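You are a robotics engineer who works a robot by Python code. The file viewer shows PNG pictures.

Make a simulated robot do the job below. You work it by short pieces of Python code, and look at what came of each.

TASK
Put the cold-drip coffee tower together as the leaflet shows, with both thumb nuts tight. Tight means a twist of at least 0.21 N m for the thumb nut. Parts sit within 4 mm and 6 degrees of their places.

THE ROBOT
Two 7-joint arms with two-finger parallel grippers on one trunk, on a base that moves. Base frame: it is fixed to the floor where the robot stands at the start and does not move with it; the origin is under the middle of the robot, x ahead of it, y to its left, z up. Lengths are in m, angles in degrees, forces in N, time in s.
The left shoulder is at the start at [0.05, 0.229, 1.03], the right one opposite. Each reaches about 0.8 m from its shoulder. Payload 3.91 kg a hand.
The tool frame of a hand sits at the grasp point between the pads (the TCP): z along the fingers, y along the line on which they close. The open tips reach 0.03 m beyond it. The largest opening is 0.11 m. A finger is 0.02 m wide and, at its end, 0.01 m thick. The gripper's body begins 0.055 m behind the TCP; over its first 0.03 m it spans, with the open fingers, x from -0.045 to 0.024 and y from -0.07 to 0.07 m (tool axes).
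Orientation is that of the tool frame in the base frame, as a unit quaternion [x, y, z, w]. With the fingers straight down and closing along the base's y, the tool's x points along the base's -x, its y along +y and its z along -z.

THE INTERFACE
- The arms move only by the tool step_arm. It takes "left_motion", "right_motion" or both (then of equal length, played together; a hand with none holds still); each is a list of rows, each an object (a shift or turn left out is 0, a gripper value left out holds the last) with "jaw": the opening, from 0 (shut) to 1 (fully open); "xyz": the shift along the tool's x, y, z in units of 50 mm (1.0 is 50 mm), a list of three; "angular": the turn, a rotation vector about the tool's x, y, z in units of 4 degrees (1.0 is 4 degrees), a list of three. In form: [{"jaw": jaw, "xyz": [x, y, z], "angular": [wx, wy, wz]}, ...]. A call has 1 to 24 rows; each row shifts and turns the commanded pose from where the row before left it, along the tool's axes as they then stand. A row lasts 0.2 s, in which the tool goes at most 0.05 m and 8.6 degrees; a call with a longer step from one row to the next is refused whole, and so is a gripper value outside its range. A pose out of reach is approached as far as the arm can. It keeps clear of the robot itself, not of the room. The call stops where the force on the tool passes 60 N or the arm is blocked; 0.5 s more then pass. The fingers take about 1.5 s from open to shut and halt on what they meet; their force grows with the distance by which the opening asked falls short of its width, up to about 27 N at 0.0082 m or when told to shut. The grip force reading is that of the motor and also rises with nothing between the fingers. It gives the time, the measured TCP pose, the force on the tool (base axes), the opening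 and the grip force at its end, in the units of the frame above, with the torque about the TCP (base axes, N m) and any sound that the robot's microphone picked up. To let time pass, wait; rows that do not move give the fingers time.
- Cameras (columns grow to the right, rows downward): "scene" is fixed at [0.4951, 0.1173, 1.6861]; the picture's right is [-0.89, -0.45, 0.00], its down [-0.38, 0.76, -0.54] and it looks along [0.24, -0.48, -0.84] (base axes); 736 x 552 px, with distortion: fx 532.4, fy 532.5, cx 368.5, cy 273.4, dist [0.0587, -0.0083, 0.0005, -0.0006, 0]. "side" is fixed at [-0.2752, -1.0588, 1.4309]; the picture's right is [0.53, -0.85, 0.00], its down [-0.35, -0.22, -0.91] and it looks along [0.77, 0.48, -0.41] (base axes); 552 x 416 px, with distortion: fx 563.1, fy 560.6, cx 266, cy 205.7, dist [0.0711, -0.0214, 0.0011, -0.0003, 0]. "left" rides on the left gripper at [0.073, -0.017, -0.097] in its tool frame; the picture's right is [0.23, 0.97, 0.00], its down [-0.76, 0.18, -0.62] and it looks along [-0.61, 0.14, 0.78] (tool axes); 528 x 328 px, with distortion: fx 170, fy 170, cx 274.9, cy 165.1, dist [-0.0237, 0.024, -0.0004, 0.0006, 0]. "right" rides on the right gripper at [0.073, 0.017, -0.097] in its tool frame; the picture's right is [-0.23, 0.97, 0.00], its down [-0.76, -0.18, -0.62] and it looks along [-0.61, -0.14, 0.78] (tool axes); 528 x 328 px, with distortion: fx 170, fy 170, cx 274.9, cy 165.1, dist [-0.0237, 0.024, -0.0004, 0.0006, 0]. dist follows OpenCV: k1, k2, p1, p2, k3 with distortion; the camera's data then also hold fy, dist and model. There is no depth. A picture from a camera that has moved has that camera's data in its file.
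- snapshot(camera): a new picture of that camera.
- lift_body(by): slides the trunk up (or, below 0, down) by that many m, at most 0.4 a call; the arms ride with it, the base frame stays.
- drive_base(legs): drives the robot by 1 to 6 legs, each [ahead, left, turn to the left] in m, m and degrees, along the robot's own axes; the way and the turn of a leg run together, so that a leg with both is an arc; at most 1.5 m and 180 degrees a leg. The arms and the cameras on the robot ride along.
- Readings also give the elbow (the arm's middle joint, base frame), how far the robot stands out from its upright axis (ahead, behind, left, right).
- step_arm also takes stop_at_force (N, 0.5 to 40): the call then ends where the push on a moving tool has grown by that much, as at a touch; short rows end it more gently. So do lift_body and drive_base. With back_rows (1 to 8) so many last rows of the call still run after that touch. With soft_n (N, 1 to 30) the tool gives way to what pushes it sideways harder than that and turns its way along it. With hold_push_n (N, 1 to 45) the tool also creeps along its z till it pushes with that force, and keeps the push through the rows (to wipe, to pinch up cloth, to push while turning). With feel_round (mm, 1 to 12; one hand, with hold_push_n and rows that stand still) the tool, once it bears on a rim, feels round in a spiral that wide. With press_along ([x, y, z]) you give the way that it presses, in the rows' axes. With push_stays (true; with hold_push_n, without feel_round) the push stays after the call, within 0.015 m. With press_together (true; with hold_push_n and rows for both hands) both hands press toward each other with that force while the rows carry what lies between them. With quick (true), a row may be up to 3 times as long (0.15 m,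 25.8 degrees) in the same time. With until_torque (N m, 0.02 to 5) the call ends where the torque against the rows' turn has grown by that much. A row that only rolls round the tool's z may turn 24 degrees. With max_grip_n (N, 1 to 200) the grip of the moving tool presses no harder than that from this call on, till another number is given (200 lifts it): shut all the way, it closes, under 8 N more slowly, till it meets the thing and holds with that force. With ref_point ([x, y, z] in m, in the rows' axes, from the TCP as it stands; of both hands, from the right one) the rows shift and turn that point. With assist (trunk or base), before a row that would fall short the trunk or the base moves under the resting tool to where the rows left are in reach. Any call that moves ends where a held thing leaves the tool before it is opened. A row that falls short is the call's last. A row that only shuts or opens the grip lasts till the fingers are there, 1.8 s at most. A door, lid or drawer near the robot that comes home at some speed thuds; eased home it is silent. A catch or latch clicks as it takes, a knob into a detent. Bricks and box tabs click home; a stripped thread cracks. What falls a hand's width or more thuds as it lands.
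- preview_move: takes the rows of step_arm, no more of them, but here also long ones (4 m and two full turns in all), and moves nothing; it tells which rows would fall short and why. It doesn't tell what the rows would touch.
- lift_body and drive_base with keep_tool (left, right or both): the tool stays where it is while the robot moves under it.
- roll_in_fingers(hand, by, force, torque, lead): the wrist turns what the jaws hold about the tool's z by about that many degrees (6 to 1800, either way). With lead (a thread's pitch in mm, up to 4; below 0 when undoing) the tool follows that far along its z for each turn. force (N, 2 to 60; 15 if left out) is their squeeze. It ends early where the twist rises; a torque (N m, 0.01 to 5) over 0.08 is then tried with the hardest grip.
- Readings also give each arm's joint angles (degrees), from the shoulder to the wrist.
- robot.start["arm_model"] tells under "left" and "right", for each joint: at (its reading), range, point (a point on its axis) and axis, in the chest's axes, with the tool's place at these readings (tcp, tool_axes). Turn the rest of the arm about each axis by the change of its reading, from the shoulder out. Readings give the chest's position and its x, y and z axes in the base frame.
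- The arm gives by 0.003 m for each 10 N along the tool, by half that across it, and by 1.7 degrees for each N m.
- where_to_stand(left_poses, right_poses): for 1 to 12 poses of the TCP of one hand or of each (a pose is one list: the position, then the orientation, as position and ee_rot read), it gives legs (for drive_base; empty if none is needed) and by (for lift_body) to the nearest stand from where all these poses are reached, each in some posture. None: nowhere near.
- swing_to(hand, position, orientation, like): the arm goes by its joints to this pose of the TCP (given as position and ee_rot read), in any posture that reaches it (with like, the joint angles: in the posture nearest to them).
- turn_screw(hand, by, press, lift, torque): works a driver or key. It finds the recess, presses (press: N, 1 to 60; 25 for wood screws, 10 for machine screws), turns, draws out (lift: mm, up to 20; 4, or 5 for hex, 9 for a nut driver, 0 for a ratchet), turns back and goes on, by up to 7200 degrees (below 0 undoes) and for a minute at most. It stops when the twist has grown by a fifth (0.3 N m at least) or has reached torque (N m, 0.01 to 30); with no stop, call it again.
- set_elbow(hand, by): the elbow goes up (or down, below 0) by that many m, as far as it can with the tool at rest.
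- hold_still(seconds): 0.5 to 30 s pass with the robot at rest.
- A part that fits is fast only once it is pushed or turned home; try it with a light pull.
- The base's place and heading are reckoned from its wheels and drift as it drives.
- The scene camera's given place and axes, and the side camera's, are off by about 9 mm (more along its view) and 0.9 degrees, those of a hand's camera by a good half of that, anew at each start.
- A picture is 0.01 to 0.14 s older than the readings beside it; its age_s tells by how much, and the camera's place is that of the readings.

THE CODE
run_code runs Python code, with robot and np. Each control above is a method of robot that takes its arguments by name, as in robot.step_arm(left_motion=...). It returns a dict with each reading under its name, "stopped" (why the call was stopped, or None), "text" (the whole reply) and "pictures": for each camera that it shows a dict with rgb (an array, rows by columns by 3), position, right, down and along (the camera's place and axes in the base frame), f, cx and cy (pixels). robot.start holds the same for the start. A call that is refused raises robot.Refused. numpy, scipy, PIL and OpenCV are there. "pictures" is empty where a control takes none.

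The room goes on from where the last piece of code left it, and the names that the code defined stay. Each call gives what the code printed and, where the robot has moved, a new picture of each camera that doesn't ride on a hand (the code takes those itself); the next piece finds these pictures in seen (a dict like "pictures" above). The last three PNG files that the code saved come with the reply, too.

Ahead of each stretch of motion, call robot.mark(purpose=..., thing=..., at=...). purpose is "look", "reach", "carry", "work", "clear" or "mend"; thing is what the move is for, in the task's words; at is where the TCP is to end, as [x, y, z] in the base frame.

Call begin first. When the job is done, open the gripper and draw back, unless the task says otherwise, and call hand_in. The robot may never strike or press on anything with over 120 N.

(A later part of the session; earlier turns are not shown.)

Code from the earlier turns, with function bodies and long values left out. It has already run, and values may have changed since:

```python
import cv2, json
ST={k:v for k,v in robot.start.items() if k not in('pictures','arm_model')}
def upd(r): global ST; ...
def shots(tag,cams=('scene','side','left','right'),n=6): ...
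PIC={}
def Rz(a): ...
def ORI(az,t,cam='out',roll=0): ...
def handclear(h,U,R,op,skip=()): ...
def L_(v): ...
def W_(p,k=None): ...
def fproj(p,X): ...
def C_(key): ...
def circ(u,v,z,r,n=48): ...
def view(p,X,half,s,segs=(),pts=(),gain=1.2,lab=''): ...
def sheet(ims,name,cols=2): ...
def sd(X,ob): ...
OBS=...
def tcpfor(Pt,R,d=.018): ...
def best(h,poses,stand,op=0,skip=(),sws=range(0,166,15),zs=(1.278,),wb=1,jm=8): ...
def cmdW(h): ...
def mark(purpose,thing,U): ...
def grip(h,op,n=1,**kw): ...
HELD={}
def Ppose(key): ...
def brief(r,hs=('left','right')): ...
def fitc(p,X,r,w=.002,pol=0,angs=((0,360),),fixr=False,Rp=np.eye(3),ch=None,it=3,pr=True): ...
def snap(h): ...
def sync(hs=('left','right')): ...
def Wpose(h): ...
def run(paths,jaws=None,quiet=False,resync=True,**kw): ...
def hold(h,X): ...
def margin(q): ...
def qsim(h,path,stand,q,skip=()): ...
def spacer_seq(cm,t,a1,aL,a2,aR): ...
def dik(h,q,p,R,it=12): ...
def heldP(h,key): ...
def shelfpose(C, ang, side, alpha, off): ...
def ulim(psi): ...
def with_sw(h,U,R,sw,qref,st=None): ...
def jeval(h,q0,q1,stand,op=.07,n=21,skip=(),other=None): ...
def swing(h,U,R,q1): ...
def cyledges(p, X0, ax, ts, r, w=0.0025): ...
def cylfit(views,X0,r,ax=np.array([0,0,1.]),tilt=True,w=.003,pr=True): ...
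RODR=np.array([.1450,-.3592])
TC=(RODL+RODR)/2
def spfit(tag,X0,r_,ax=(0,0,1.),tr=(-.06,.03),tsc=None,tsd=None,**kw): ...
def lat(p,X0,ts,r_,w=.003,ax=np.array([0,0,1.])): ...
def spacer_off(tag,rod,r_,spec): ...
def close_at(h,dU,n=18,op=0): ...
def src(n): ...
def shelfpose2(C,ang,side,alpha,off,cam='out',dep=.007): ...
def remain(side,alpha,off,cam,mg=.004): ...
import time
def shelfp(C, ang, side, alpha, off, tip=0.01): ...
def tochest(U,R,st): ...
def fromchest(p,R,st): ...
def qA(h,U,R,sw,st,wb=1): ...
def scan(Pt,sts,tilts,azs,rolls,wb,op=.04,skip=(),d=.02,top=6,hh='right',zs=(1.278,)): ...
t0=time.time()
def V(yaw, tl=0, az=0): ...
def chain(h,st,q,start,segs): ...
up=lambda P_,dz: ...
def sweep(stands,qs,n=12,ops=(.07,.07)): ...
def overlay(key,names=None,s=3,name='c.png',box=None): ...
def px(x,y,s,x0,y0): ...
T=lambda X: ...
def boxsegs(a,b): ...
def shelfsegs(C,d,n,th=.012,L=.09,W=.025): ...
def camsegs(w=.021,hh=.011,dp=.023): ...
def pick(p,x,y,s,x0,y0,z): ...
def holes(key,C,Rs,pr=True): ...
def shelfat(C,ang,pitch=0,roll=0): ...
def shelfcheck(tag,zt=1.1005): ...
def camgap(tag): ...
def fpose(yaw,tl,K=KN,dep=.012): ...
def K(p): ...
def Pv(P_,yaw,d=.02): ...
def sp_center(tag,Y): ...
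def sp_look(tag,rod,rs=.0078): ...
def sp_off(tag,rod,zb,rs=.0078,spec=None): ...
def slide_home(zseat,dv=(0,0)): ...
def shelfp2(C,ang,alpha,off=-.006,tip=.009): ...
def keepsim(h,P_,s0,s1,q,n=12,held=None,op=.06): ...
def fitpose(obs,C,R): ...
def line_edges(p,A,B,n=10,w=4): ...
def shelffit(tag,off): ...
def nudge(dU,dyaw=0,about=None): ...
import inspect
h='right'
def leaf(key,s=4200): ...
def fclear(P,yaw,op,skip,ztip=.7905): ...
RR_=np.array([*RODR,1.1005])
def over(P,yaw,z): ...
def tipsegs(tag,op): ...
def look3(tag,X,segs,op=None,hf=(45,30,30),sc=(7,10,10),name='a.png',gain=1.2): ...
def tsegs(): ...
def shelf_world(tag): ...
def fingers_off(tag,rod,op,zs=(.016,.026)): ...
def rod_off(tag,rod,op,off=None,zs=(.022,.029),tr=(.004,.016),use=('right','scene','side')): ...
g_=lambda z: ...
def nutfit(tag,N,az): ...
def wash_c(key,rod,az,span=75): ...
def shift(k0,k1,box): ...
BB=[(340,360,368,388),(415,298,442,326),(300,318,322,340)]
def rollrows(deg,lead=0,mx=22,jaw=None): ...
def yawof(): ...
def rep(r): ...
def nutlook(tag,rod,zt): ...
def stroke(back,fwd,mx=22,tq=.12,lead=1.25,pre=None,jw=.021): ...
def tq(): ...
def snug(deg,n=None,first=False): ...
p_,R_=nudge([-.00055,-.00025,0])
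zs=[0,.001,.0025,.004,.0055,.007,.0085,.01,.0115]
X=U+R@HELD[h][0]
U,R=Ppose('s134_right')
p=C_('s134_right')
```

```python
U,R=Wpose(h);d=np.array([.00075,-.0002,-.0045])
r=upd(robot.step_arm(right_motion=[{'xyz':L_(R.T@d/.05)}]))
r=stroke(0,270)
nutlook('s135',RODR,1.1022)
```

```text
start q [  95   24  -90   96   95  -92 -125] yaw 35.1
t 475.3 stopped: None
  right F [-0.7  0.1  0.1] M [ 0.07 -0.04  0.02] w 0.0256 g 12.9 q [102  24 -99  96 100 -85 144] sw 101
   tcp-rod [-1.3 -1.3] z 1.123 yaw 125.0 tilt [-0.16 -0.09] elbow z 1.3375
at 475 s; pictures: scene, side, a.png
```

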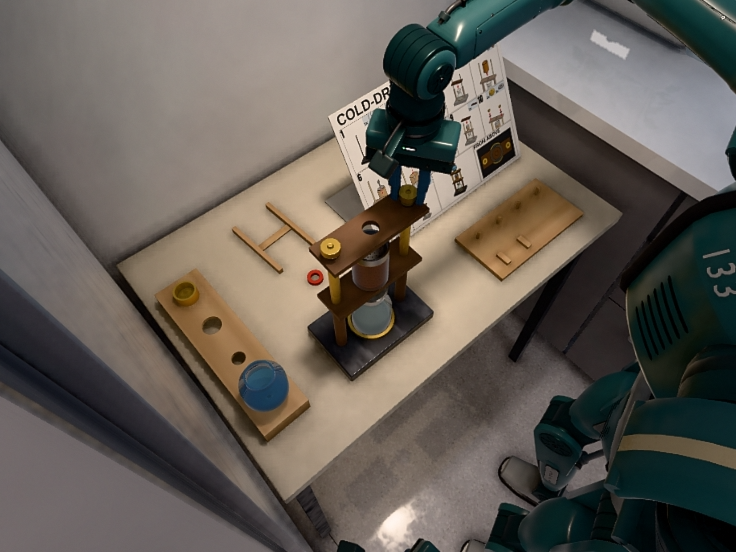

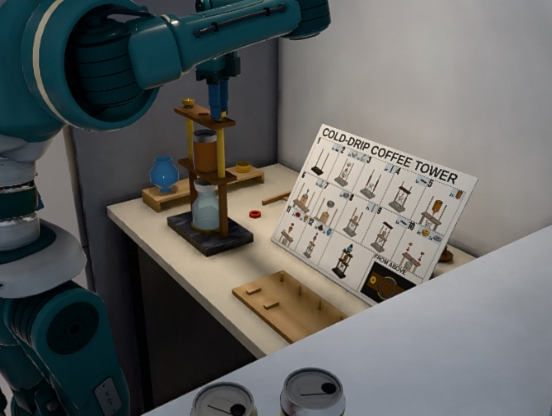

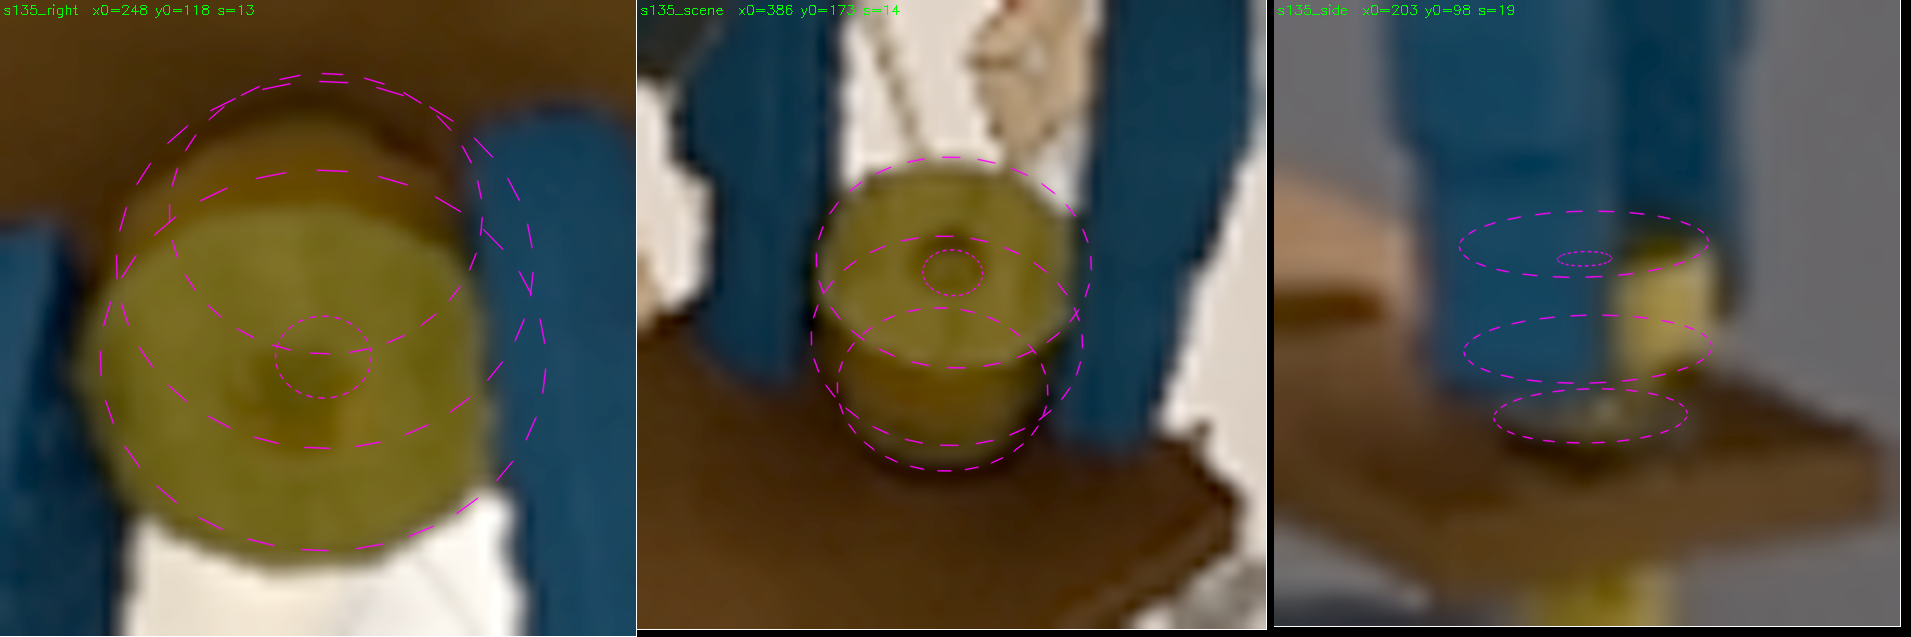

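```python
for i in range(4):
    r=stroke(270,270,mx=22 if i<3 else 15)
    if r['stopped']: break
nutlook('s136',RODR,1.0985)
```

```text
start q [  95   24  -90   96   94  -92 -125] yaw 35.2
t 483.0 stopped: None
  right F [-0.5  0.6  0.3] M [0.03 0.   0.01] w 0.0255 g 13.2 q [102  24 -99  96 100 -85 144] sw 101
   tcp-rod [-2.1  0.5] z 1.1207 yaw 124.9 tilt [-0.04  0.12] elbow z 1.3326
  start q [  94   24  -90   96   94  -92 -125] yaw 35.2
t 490.3 stopped: None
  right F [ 0.1  0.1 -0.5] M [-0.01 -0.01  0.  ] w 0.0254 g 13.7 q [101  24 -98  96 100 -85 144] sw 100
   tcp-rod [-1.2 -0.9] z 1.1198 yaw 125.0 tilt [-0.19 -0.03] elbow z 1.3319
  start q [  93   24  -89   96   93  -92 -125] yaw 35.5
t 497.8 stopped: None
  right F [0.7 1.  0.2] M [-0.   -0.02  0.06] w 0.0254 g 13.0 q [101  24 -99  96 100 -85 144] sw 100
   tcp-rod [-1.6 -0.7] z 1.1186 yaw 125.0 tilt [-0.05  0.02] elbow z 1.3326
  start q [  94   24  -90   96   94  -91 -125] yaw 35.1
t 506.1 stopped: None
  right F [0.4 0.8 1.9] M [-0.02  0.02  0.04] w 0.0257 g 13.0 q [101  24 -99  96 100 -85 144] sw 100
   tcp-rod [-2.2 -0.3] z 1.1181 yaw 124.6 tilt [-0.07 -0.1 ] elbow z 1.3327
at 506 s; pictures: scene, side, a.png
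```

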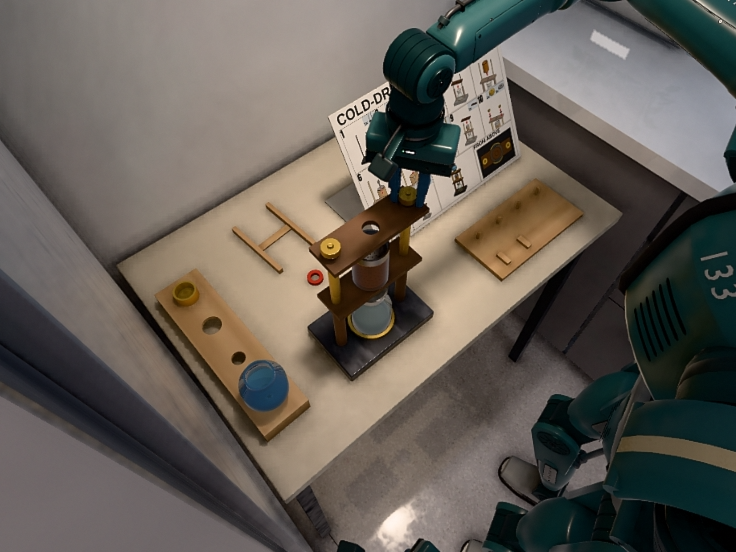

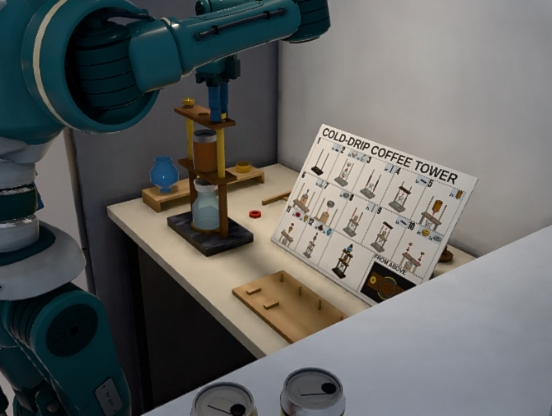

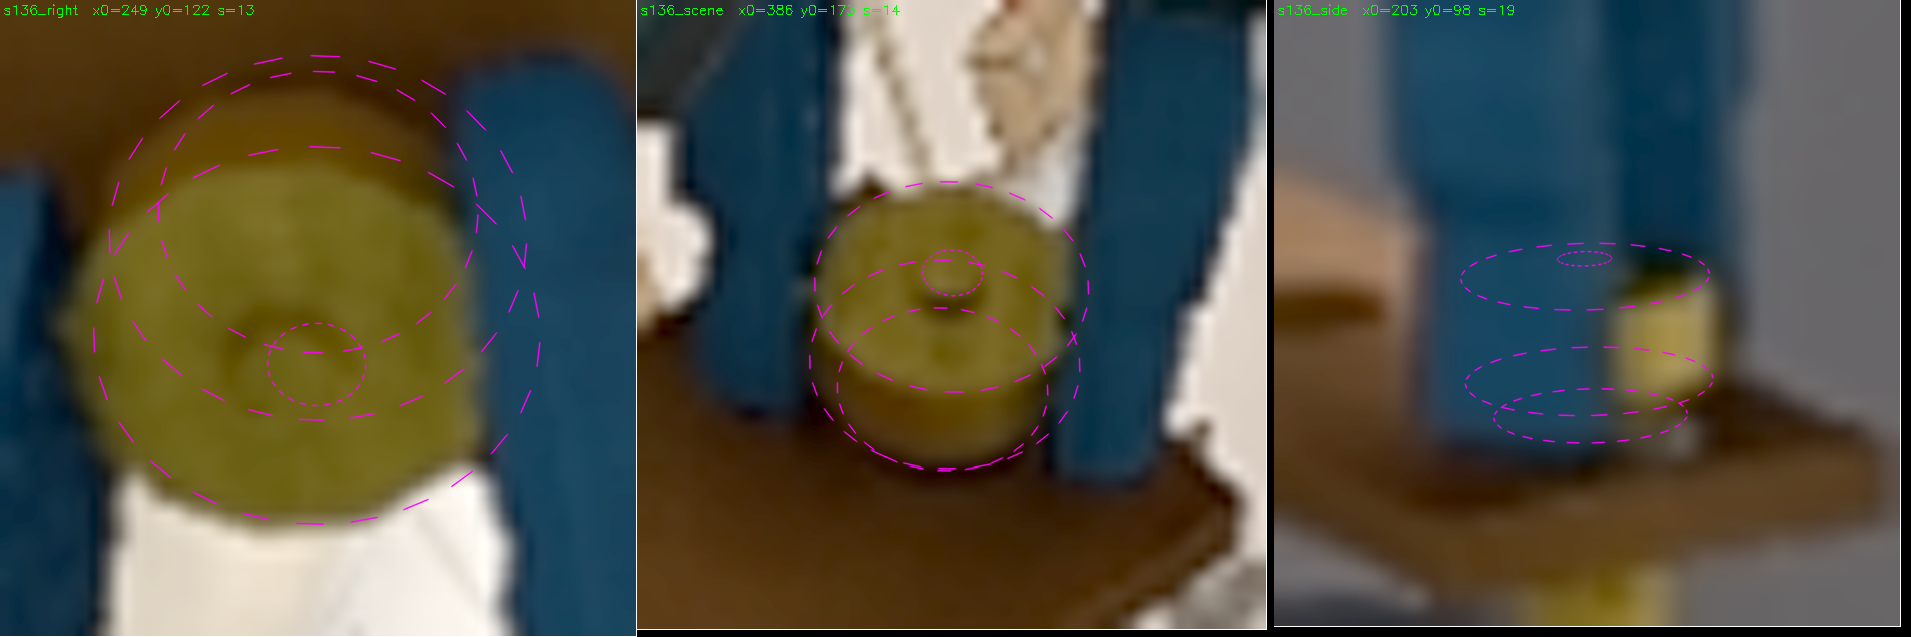

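```python
r=stroke(240,180,mx=9,tq=.17,jw=0)
print(ST['right_ft_torque'])
```

```text
start q [ 95  24 -91  96  95 -91 -95] yaw 5.3
t 512.8 stopped: stopped in row 11 (right hand): the torque grew by the amount asked; the commanded pose is now the measured one
  right F [-1.2 -0.5  0.3] M [-0.02  0.   -0.1 ] w 0.0252 g 27.7 q [ 96  24 -92  96  96 -90 -17] sw 94
  > stopped in row 11 (right hand): the torque grew by the amount asked; the commanded pose is now the measured one
   tcp-rod [-0.3  1.1] z 1.1171 yaw -73.4 tilt [ 0.04 -0.22] elbow z 1.3042
[-0.02, 0.01, -0.1]
at 513 s; pictures: scene, side
```

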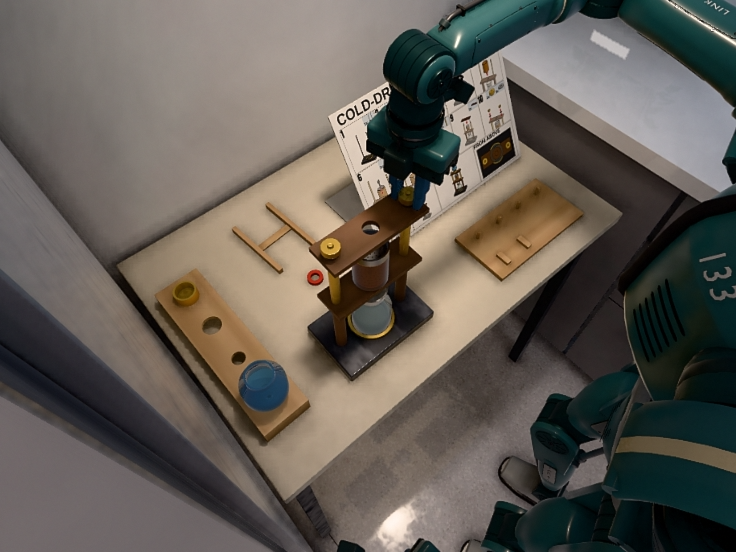

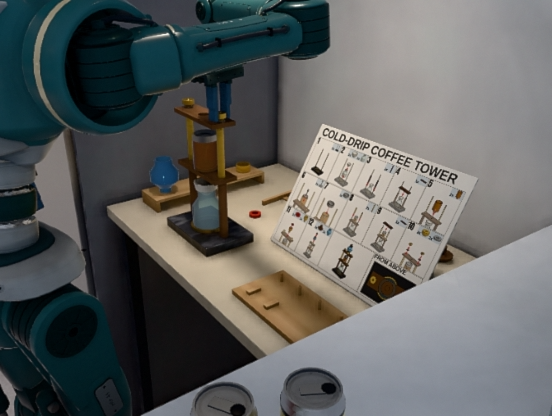

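```python
shots('s137',('scene','right'),n=6)
r=snug(12,n=3)
shots('s138',('scene','right'),n=6);print([shift('s137_scene','s138_scene',b) for b in BB])
sheet([view(C_(k+'_right'),np.array([*RODR,1.095]),24,13,[],gain=1.5) for k in('s137','s138')],'a.png',2)
```

```text
t 513.8 yaw -84.2 M [0.02, -0.02, 0.37] F [1.2, -0.2, 0.8] w 0.0252 27.0 None []
[(array([-0.04,  0.02], dtype=float32), 0.999), (array([0.02, 0.06], dtype=float32), 0.998), (array([-0.01,  0.04], dtype=float32), 1.0)]
at 514 s; pictures: scene, side, a.png
```

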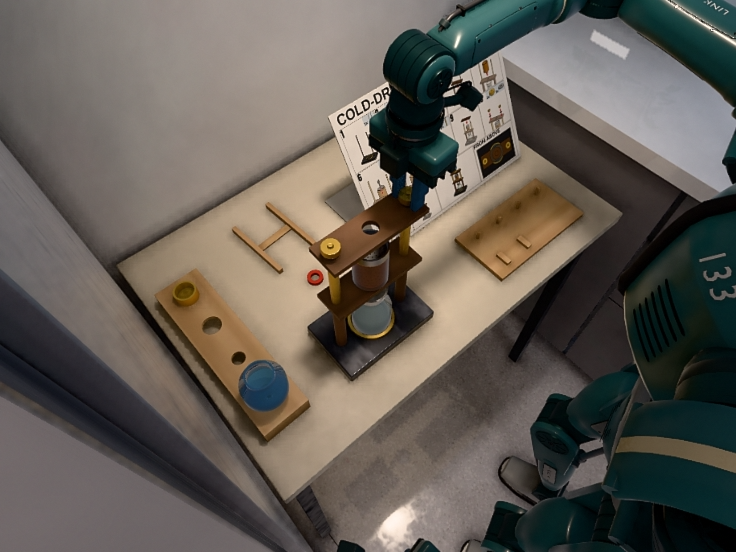

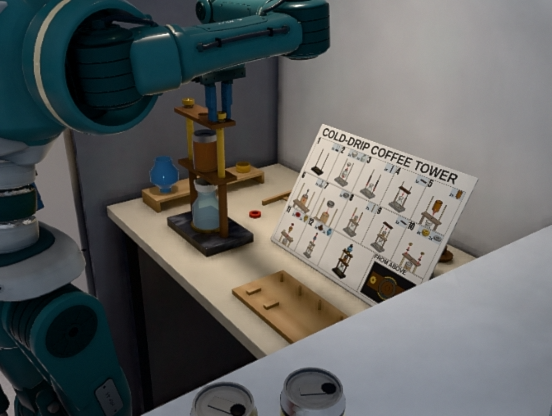

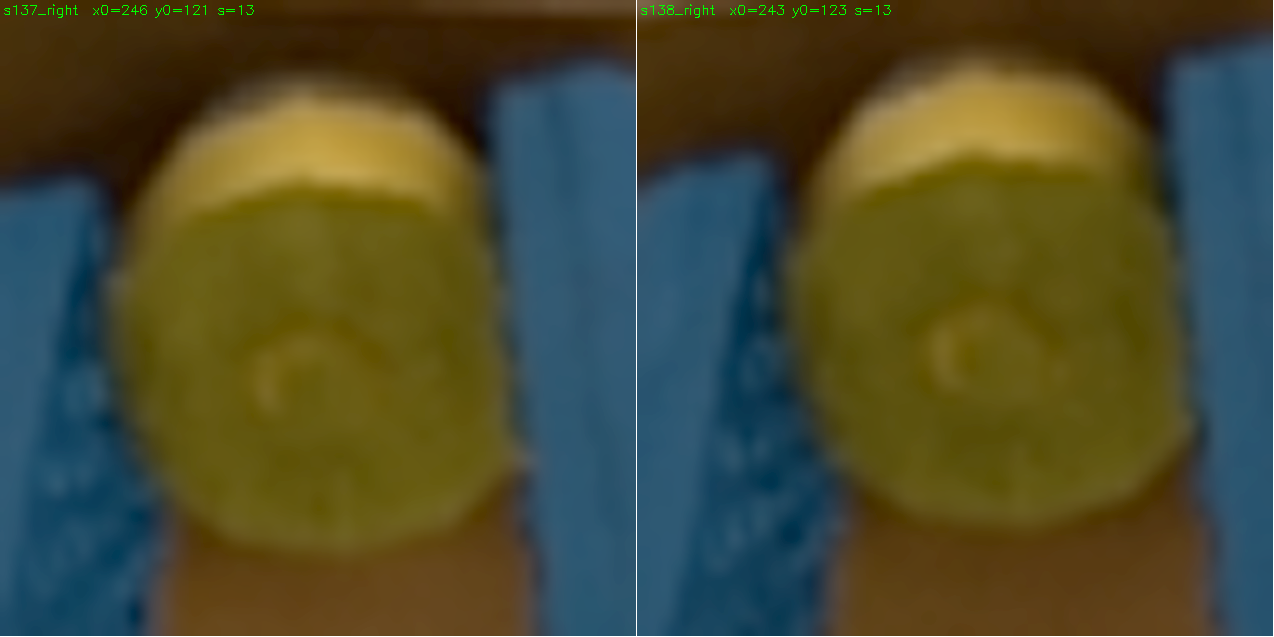

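```python
VA=np.array([.3956,-.0565,.832]);RG=np.array([.2938,-.2711,.784]);BL=np.array([.1393,-.0638,.9086]);LID=np.array([.513,-.694,.82])
def seen_in(X,n=6):
    c=[]
    for k in PIC:
        if PIC[k]['cam'] in('left','right'):
            p=C_(k);uv=fproj(p,X)[0];d=np.linalg.norm(X-p['position']);dv=(X-p['position'])/d
            if 10<uv[0]<518 and 10<uv[1]<(200 if 150<uv[0]<430 else 250) and dv@p['along']>0.3: c.append((round(float(d),3),k,uv.round().tolist(),round(float(np.degrees(np.arcsin(-dv[2]))))))
    c.sort();return c[:n]
for X in(VA,RG,BL,LID): print(seen_in(X,10))
ims=[view(C_('s138_scene'),X-[0,0,dz],hf,sc,[],gain=1.4) for X,dz,hf,sc in((VA,.01,22,13),(RG,0,14,20),(BL,.04,40,7))]+[view(C_('s136_side'),X-[0,0,dz],hf,sc,[],gain=1.6) for X,dz,hf,sc in((VA,.02,16,18),(BL,.06,32,9),(LID,.02,16,18))]
sheet(ims,'a.png',3)
```

```text
[(0.169, 's17_left', [184.0, 168.0], 42), (0.169, 's18_left', [186.0, 169.0], 43), (0.221, 's16_left', [211.0, 137.0], 55), (0.327, 's48_right', [232.0, 185.0], 43), (0.422, 's31_right', [320.0, 109.0], 7), (0.494, 's45_right', [203.0, 197.0], 36), (0.495, 's77_right', [262.0, 196.0], 41), (0.51, 's62_right', [309.0, 197.0], 34), (0.511, 's125_right', [370.0, 145.0], 48), (0.511, 's63_right', [309.0, 197.0], 34)]
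[(0.165, 's39_right', [381.0, 107.0], 54), (0.165, 's40_right', [381.0, 107.0], 54), (0.206, 's38_right', [358.0, 91.0], 62), (0.213, 's92_right', [518.0, 78.0], 38), (0.214, 's93_right', [512.0, 80.0], 38), (0.245, 's91_right', [452.0, 73.0], 46), (0.282, 's13_right', [242.0, 22.0], 61), (0.297, 's12_right', [242.0, 30.0], 62), (0.298, 's31_right', [210.0, 88.0], 19), (0.3, 's49_right', [54.0, 62.0], 43)]
[(0.151, 's48_right', [332.0, 25.0], 75), (0.211, 's31_right', [451.0, 135.0], -7), (0.273, 's13_right', [21.0, 207.0], 26), (0.284, 's12_right', [45.0, 199.0], 29), (0.322, 's77_right', [342.0, 150.0], 51), (0.332, 's125_right', [370.0, 34.0], 66), (0.334, 's124_right', [371.0, 42.0], 65), (0.338, 's119_right', [368.0, 36.0], 66), (0.34, 's123_right', [370.0, 62.0], 63), (0.34, 's62_right', [398.0, 149.0], 38)]
[(0.298, 's7_right', [322.0, 200.0], 63), (0.348, 's58_right', [141.0, 234.0], 20), (0.348, 's59_right', [140.0, 234.0], 20), (0.457, 's72_right', [138.0, 239.0], 23), (0.459, 's73_right', [138.0, 237.0], 23), (0.496, 's33_right', [274.0, 123.0], 6), (0.497, 's32_right', [275.0, 122.0], 6), (0.504, 's27_right', [209.0, 136.0], 6), (0.505, 's26_right', [210.0, 136.0], 6), (0.517, 's56_right', [188.0, 180.0], 36)]
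at 514 s; pictures: a.png
```

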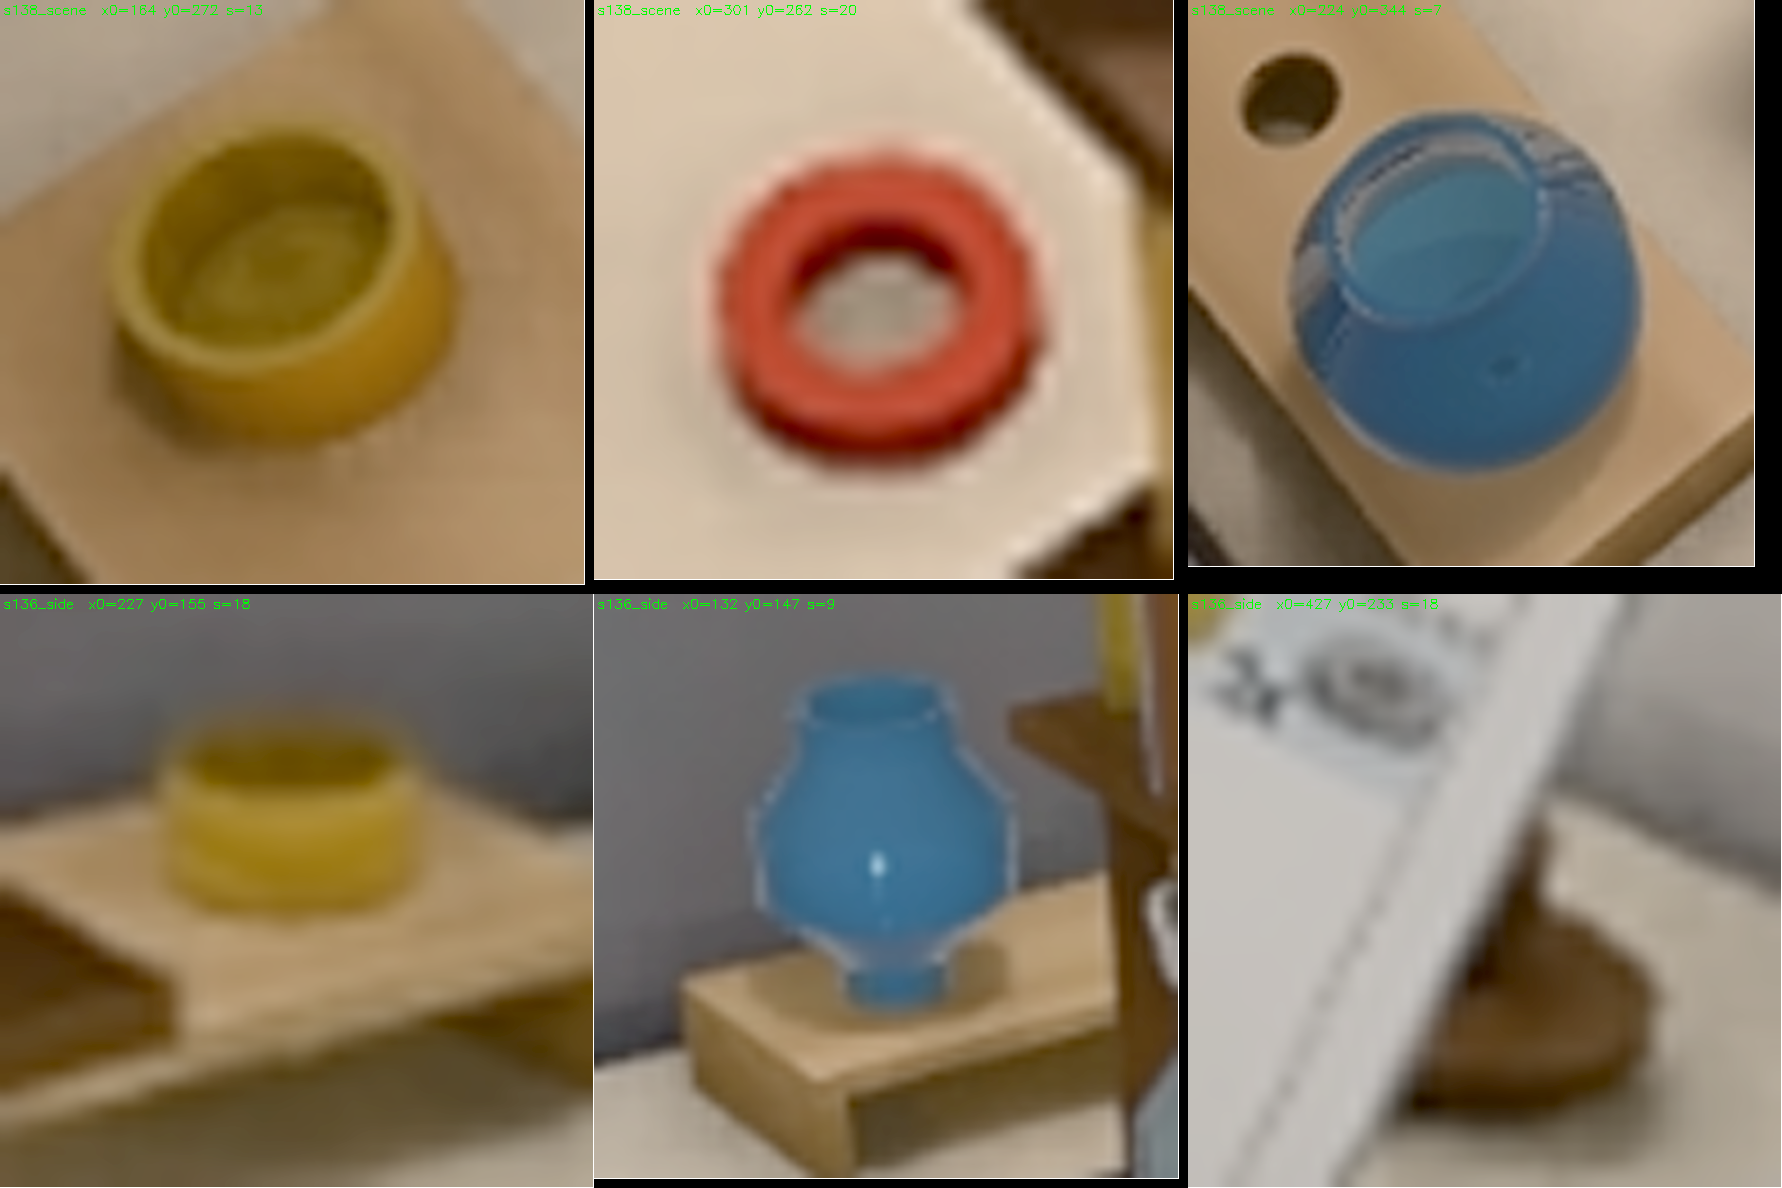

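```python
ims=[view(C_('s17_left'),VA-[0,0,.01],40,7,[],gain=1.4),view(C_('s16_left'),VA-[0,0,.01],32,9,[],gain=1.4),view(C_('s31_right'),VA-[0,0,.02],22,13,[],gain=1.6),
 view(C_('s39_right'),RG,28,10,[],gain=1.3),view(C_('s31_right'),BL-[0,0,.06],70,4,[],gain=1.6),view(C_('s13_right'),BL-[0,0,.06],56,5,[],gain=1.6),
 view(C_('s7_right'),LID-[0,0,.02],28,10,[],gain=1.6),view(C_('s58_right'),LID-[0,0,.02],28,10,[],gain=1.6),view(C_('s31_right'),RG,20,14,[],gain=1.3)]
sheet(ims,'a.png',3)
# leaflet, lower-left panels, from the sharpest views
Lp=np.array([.275,-.45,.83]);c=seen_in(Lp,12);print(c)
def leaf2(key,x0,x1,y0,y1,s=8000):
    p=C_(key);O=np.array([.396,-.404,1.043]);ex=np.array([0,-1.,0]);ey=np.array([.247-.396,0,.78-1.043]);ey/=np.linalg.norm(ey)
    xs=np.arange(x0,x1,1/s);ys=np.arange(y0,y1,1/s);G=O+xs[None,:,None]*ex+ys[:,None,None]*ey
    uv=fproj(p,G.reshape(-1,3)).reshape(len(ys),len(xs),2).astype(np.float32);return cv2.remap(p['rgb'],uv[...,0],uv[...,1],cv2.INTER_CUBIC)
sheet([leaf2(k[1],0,.27,.195,.30,3600) for k in c[:8]],'b.png',2)
```

```text
[(0.294, 's26_right', [335.0, 100.0], 8), (0.294, 's27_right', [335.0, 100.0], 8), (0.333, 's10_right', [49.0, 154.0], 32), (0.333, 's9_right', [49.0, 154.0], 32), (0.343, 's31_right', [74.0, 141.0], 9), (0.348, 's8_right', [85.0, 150.0], 36), (0.351, 's36_right', [204.0, 100.0], 17), (0.352, 's33_right', [446.0, 73.0], 7), (0.354, 's32_right', [448.0, 71.0], 7), (0.376, 's52_right', [156.0, 111.0], 51), (0.377, 's62_right', [155.0, 110.0], 50), (0.377, 's63_right', [156.0, 110.0], 50)]
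at 514 s; pictures: a.png, b.png
```

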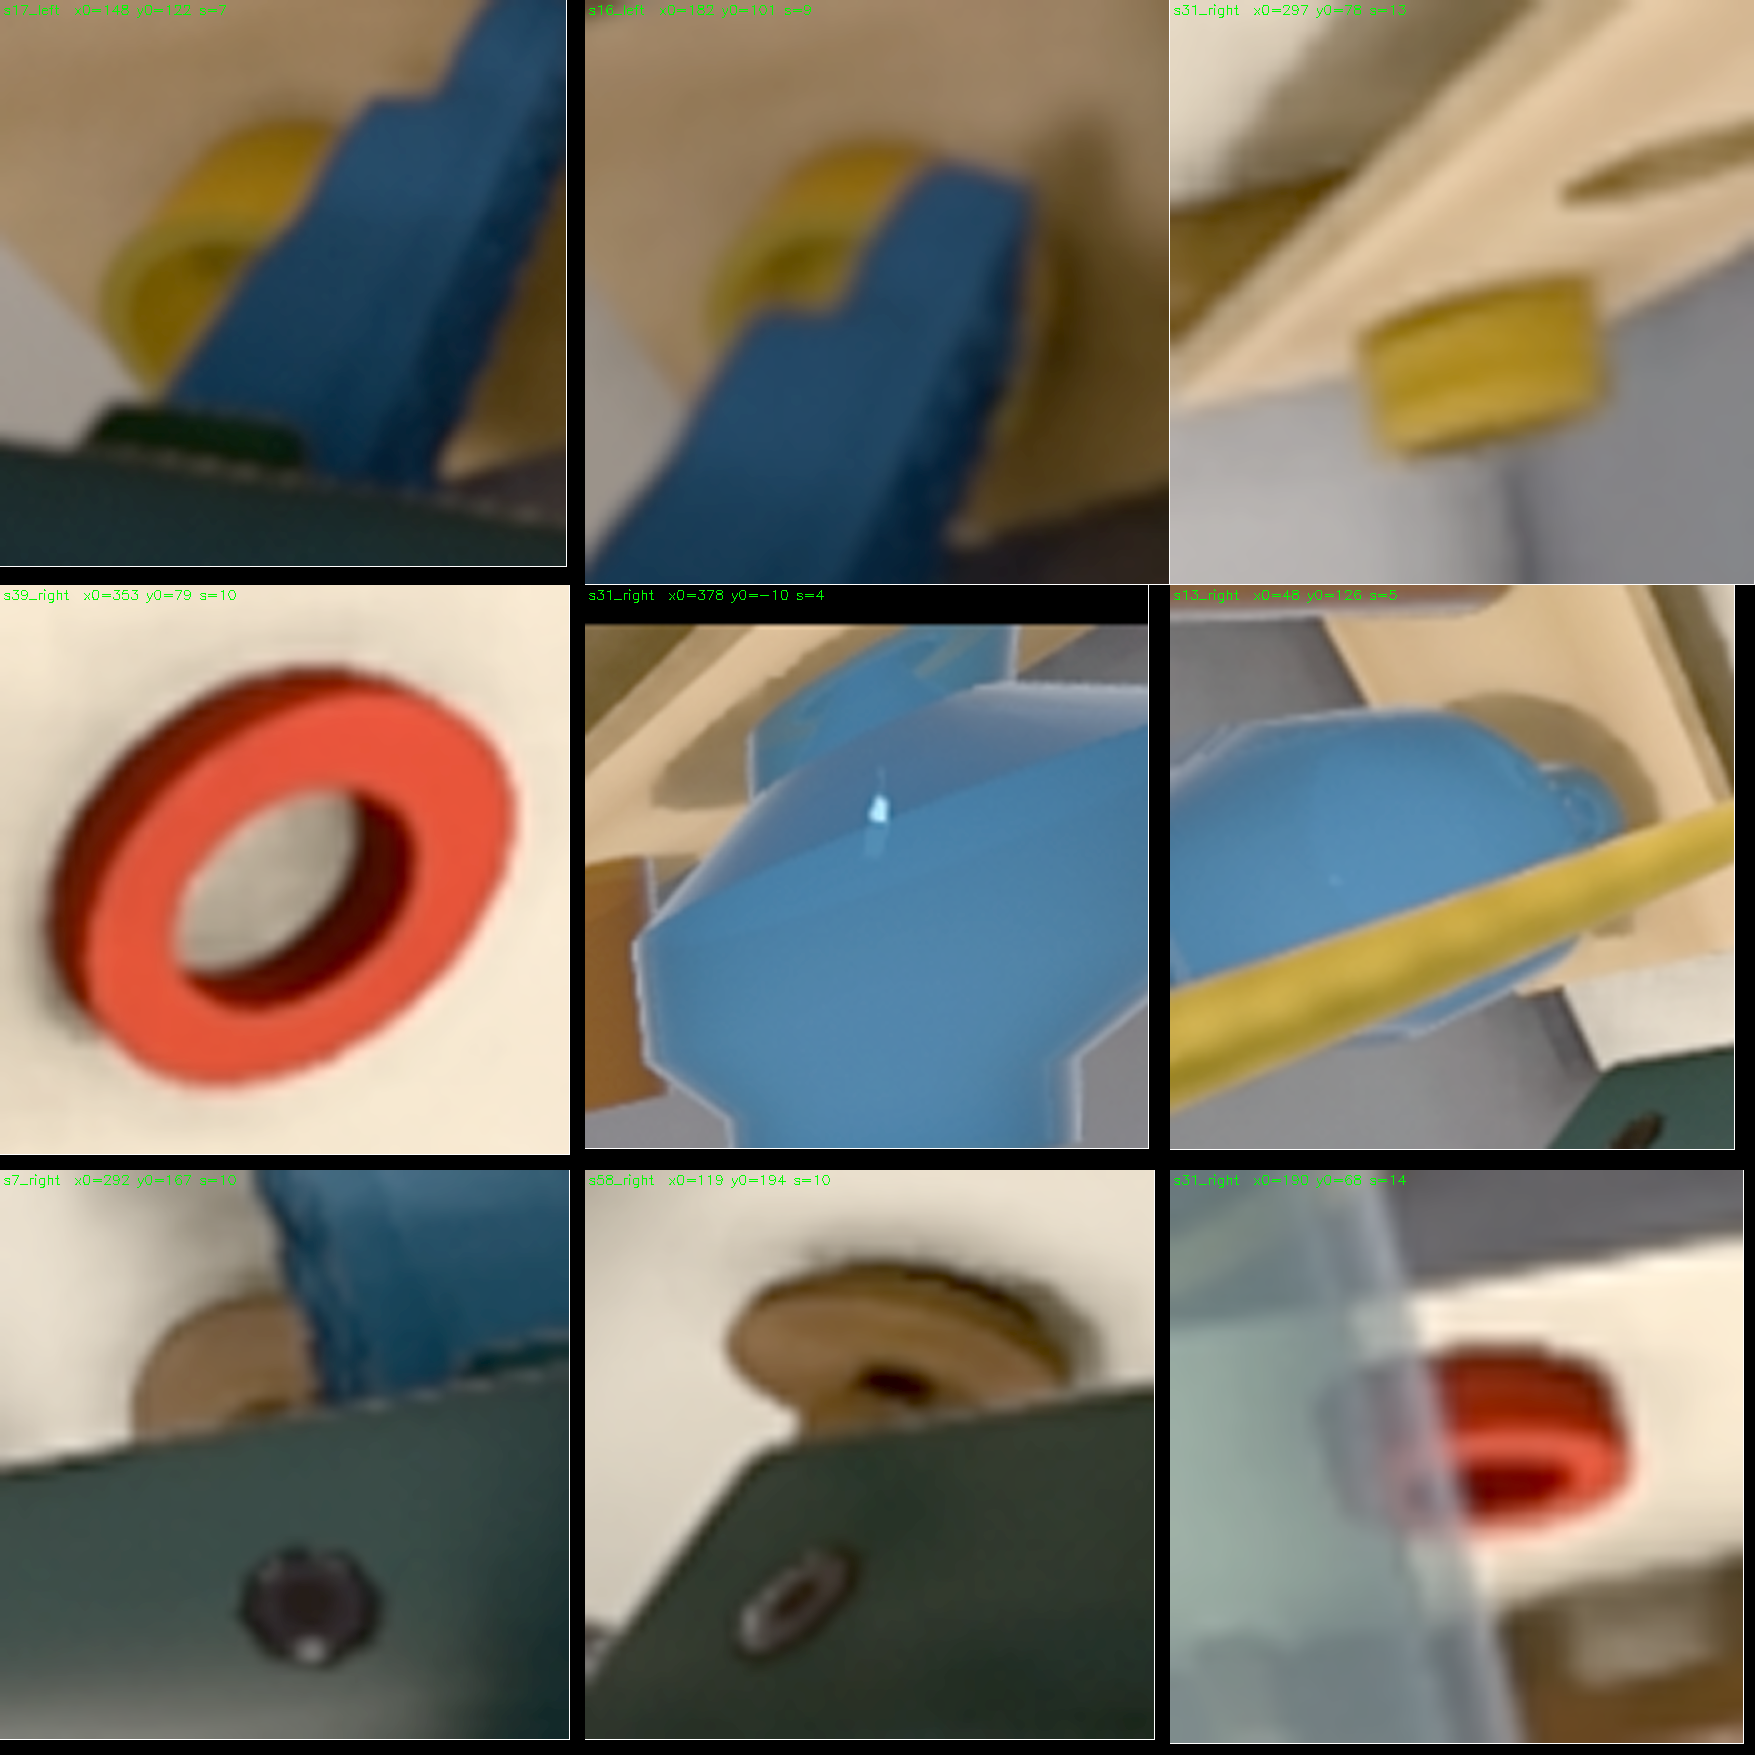

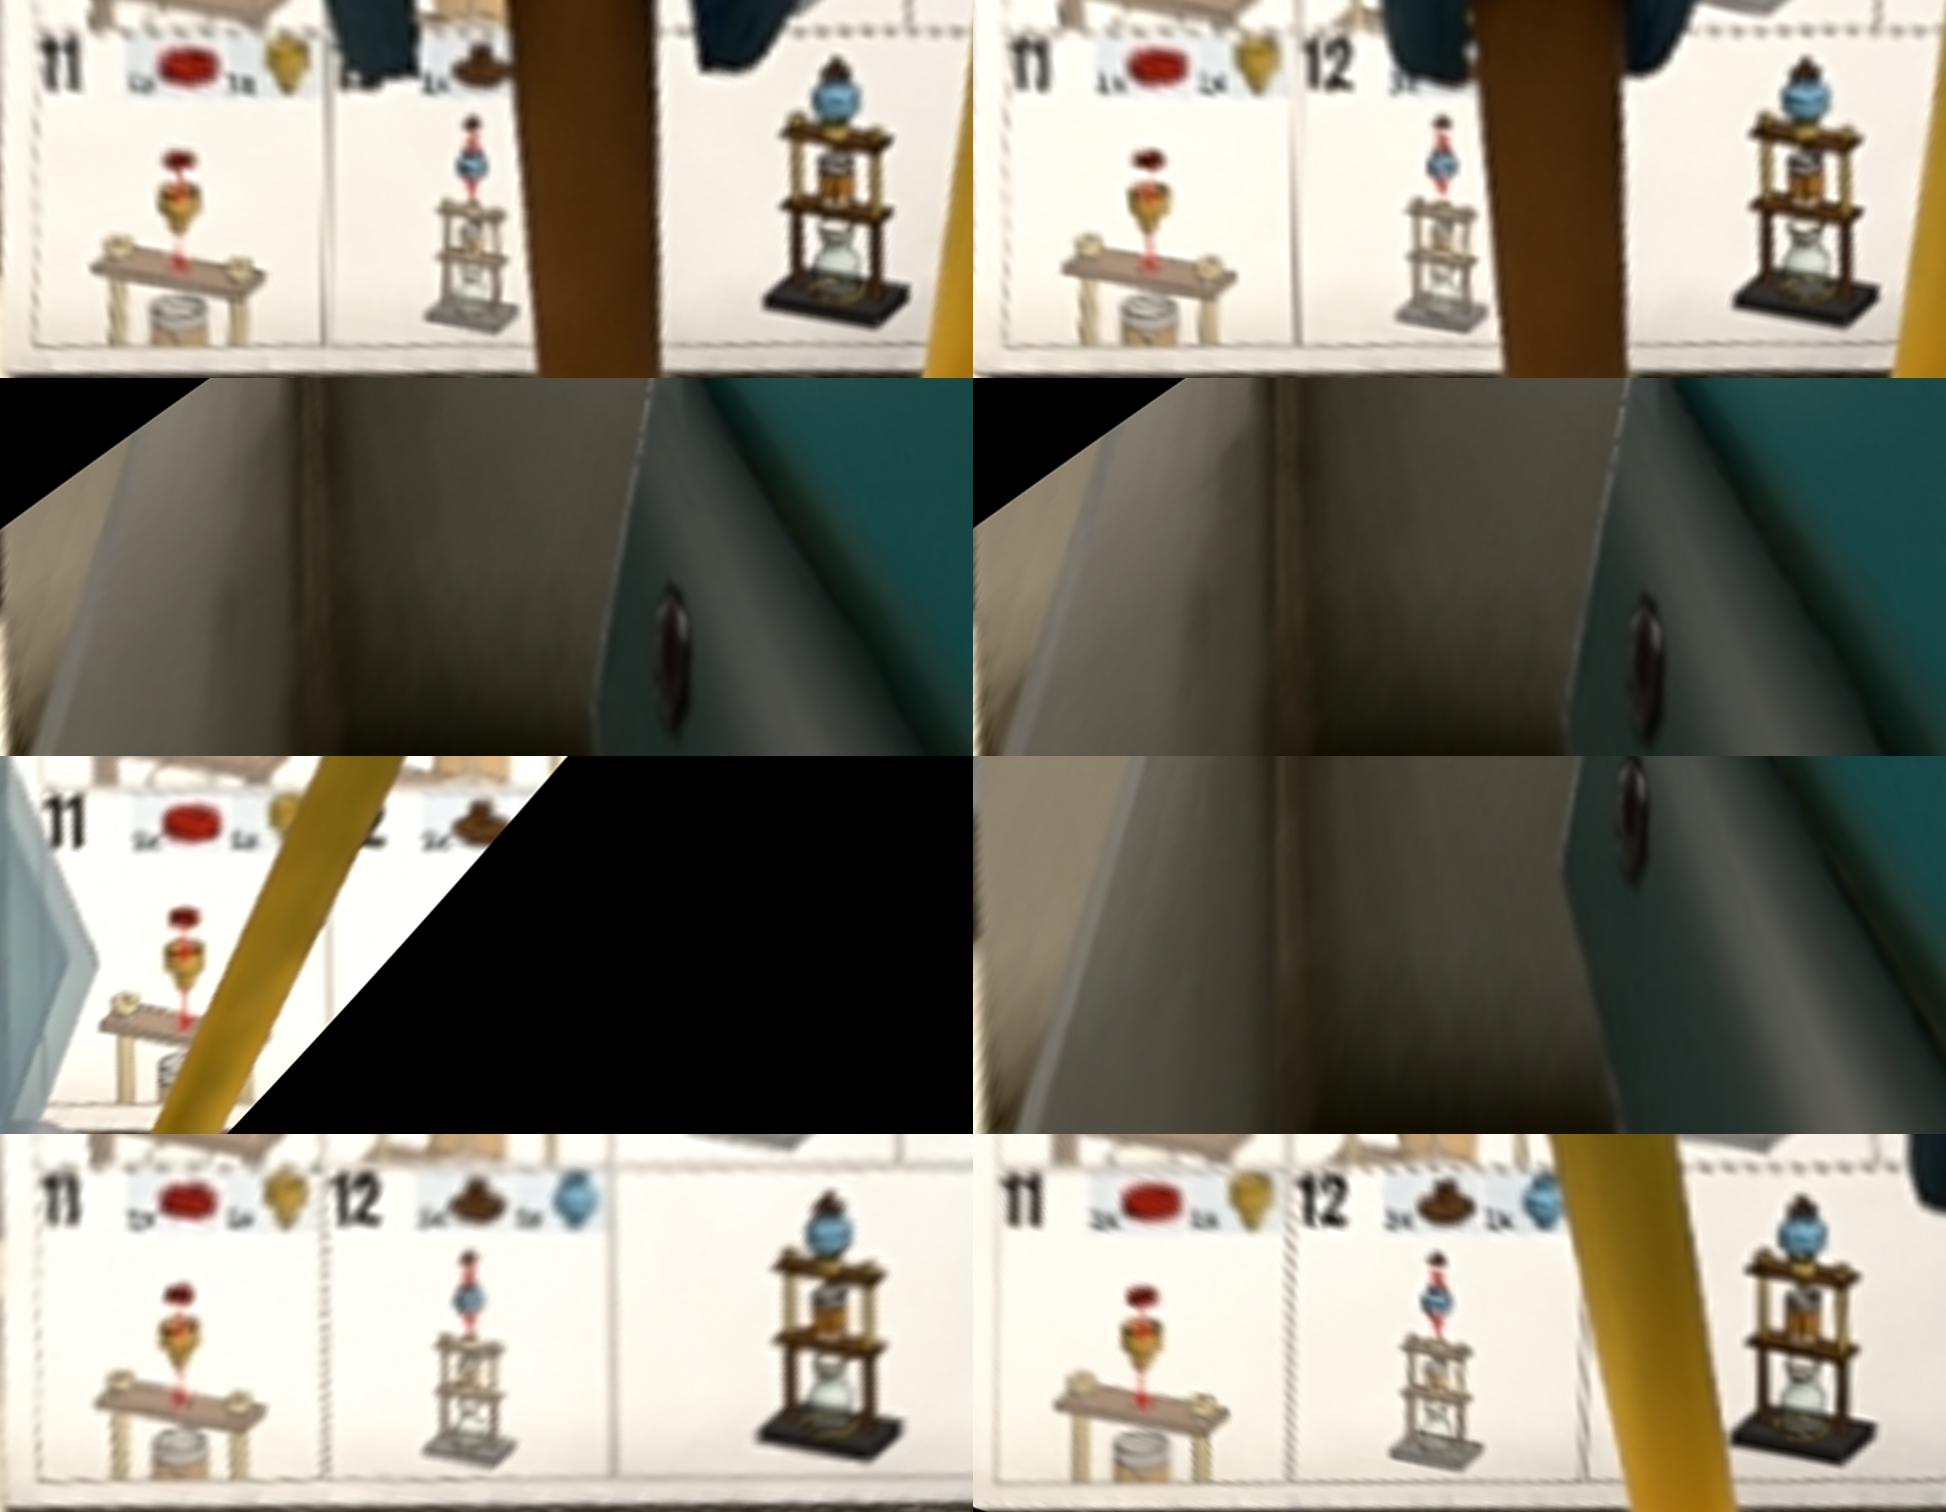

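```python
OBS['nutR']=('c',*RODR,.014,1.08,1.1)
for k in('bk1','bk2','pg0','pg1','pg2','pg3'): OBS.pop(k,None)
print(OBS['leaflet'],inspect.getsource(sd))
for k in('s7','s17','s31','s39','s48','s62','s92'):
    p=PIC[k+'_right'];U,R=Ppose(k+'_right');print(k,p['stand'],np.round(p['st']['robot x, y, heading'],3),np.round(p['st']['chest position'],3),W_(p['st']['chest position'],p['stand']).round(3),U.round(3),np.round(p['st']['right_joint angles']).astype(int))
import time
def feas(Pt,st,tl,azs,cams,op,skip,d=.02,wb=-1,lift=.04,sws=range(90,166,15),jm=8):
    out=[]
    for az in azs:
        for cm in cams:
            R1=ORI(az,tl,cm);U1=tcpfor(Pt,R1,d);hc=handclear(h,U1,R1,op,skip+('table',))[0]
            if hc[0]<.006: continue
            b=best(h,[(U1,R1),(U1+[0,0,lift],R1)],st,skip=skip,wb=wb,sws=sws,jm=jm)
            if b[0]>0: out.append((b[0],b[1],az,cm,hc,b[3],b[4][0]))
    return sorted(out,key=lambda x:-x[0])
t0=time.time()
VP=np.array([.3956,-.0565,.826]);TP=np.array([*TC[:2],1.092])
for st in((-.268,-.33,72),(-.272,-.40,68),(-.277,-.47,64),(-.275,-.52,57)):
    print(st,'shoulder',(np.array(st[:2])+(Rz(np.radians(st[2]))@[.05,-.229,0])[:2]).round(3),ulim(st[2]))
    for tl in(0,20,35,45):
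        a=feas(VP,st,tl,(20,35,50) if tl else (-140,-40),('out','in') if tl else('out',),.055,('valve','rack'))
        print('  valve pick',tl,a[:1])
print(time.time()-t0)
```

```text
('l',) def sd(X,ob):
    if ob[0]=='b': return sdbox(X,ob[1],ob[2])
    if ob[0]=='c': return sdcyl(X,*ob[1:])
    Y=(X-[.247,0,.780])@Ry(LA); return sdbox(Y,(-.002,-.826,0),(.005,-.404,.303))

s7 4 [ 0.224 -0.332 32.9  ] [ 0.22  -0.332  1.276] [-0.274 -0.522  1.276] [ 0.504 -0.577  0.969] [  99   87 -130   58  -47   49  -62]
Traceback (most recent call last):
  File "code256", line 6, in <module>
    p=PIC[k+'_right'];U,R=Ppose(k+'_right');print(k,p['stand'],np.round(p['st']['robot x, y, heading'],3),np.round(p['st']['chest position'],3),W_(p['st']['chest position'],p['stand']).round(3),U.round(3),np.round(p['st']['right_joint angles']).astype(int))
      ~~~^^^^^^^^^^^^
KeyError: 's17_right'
at 514 s; pictures: none, as the robot has not moved
```

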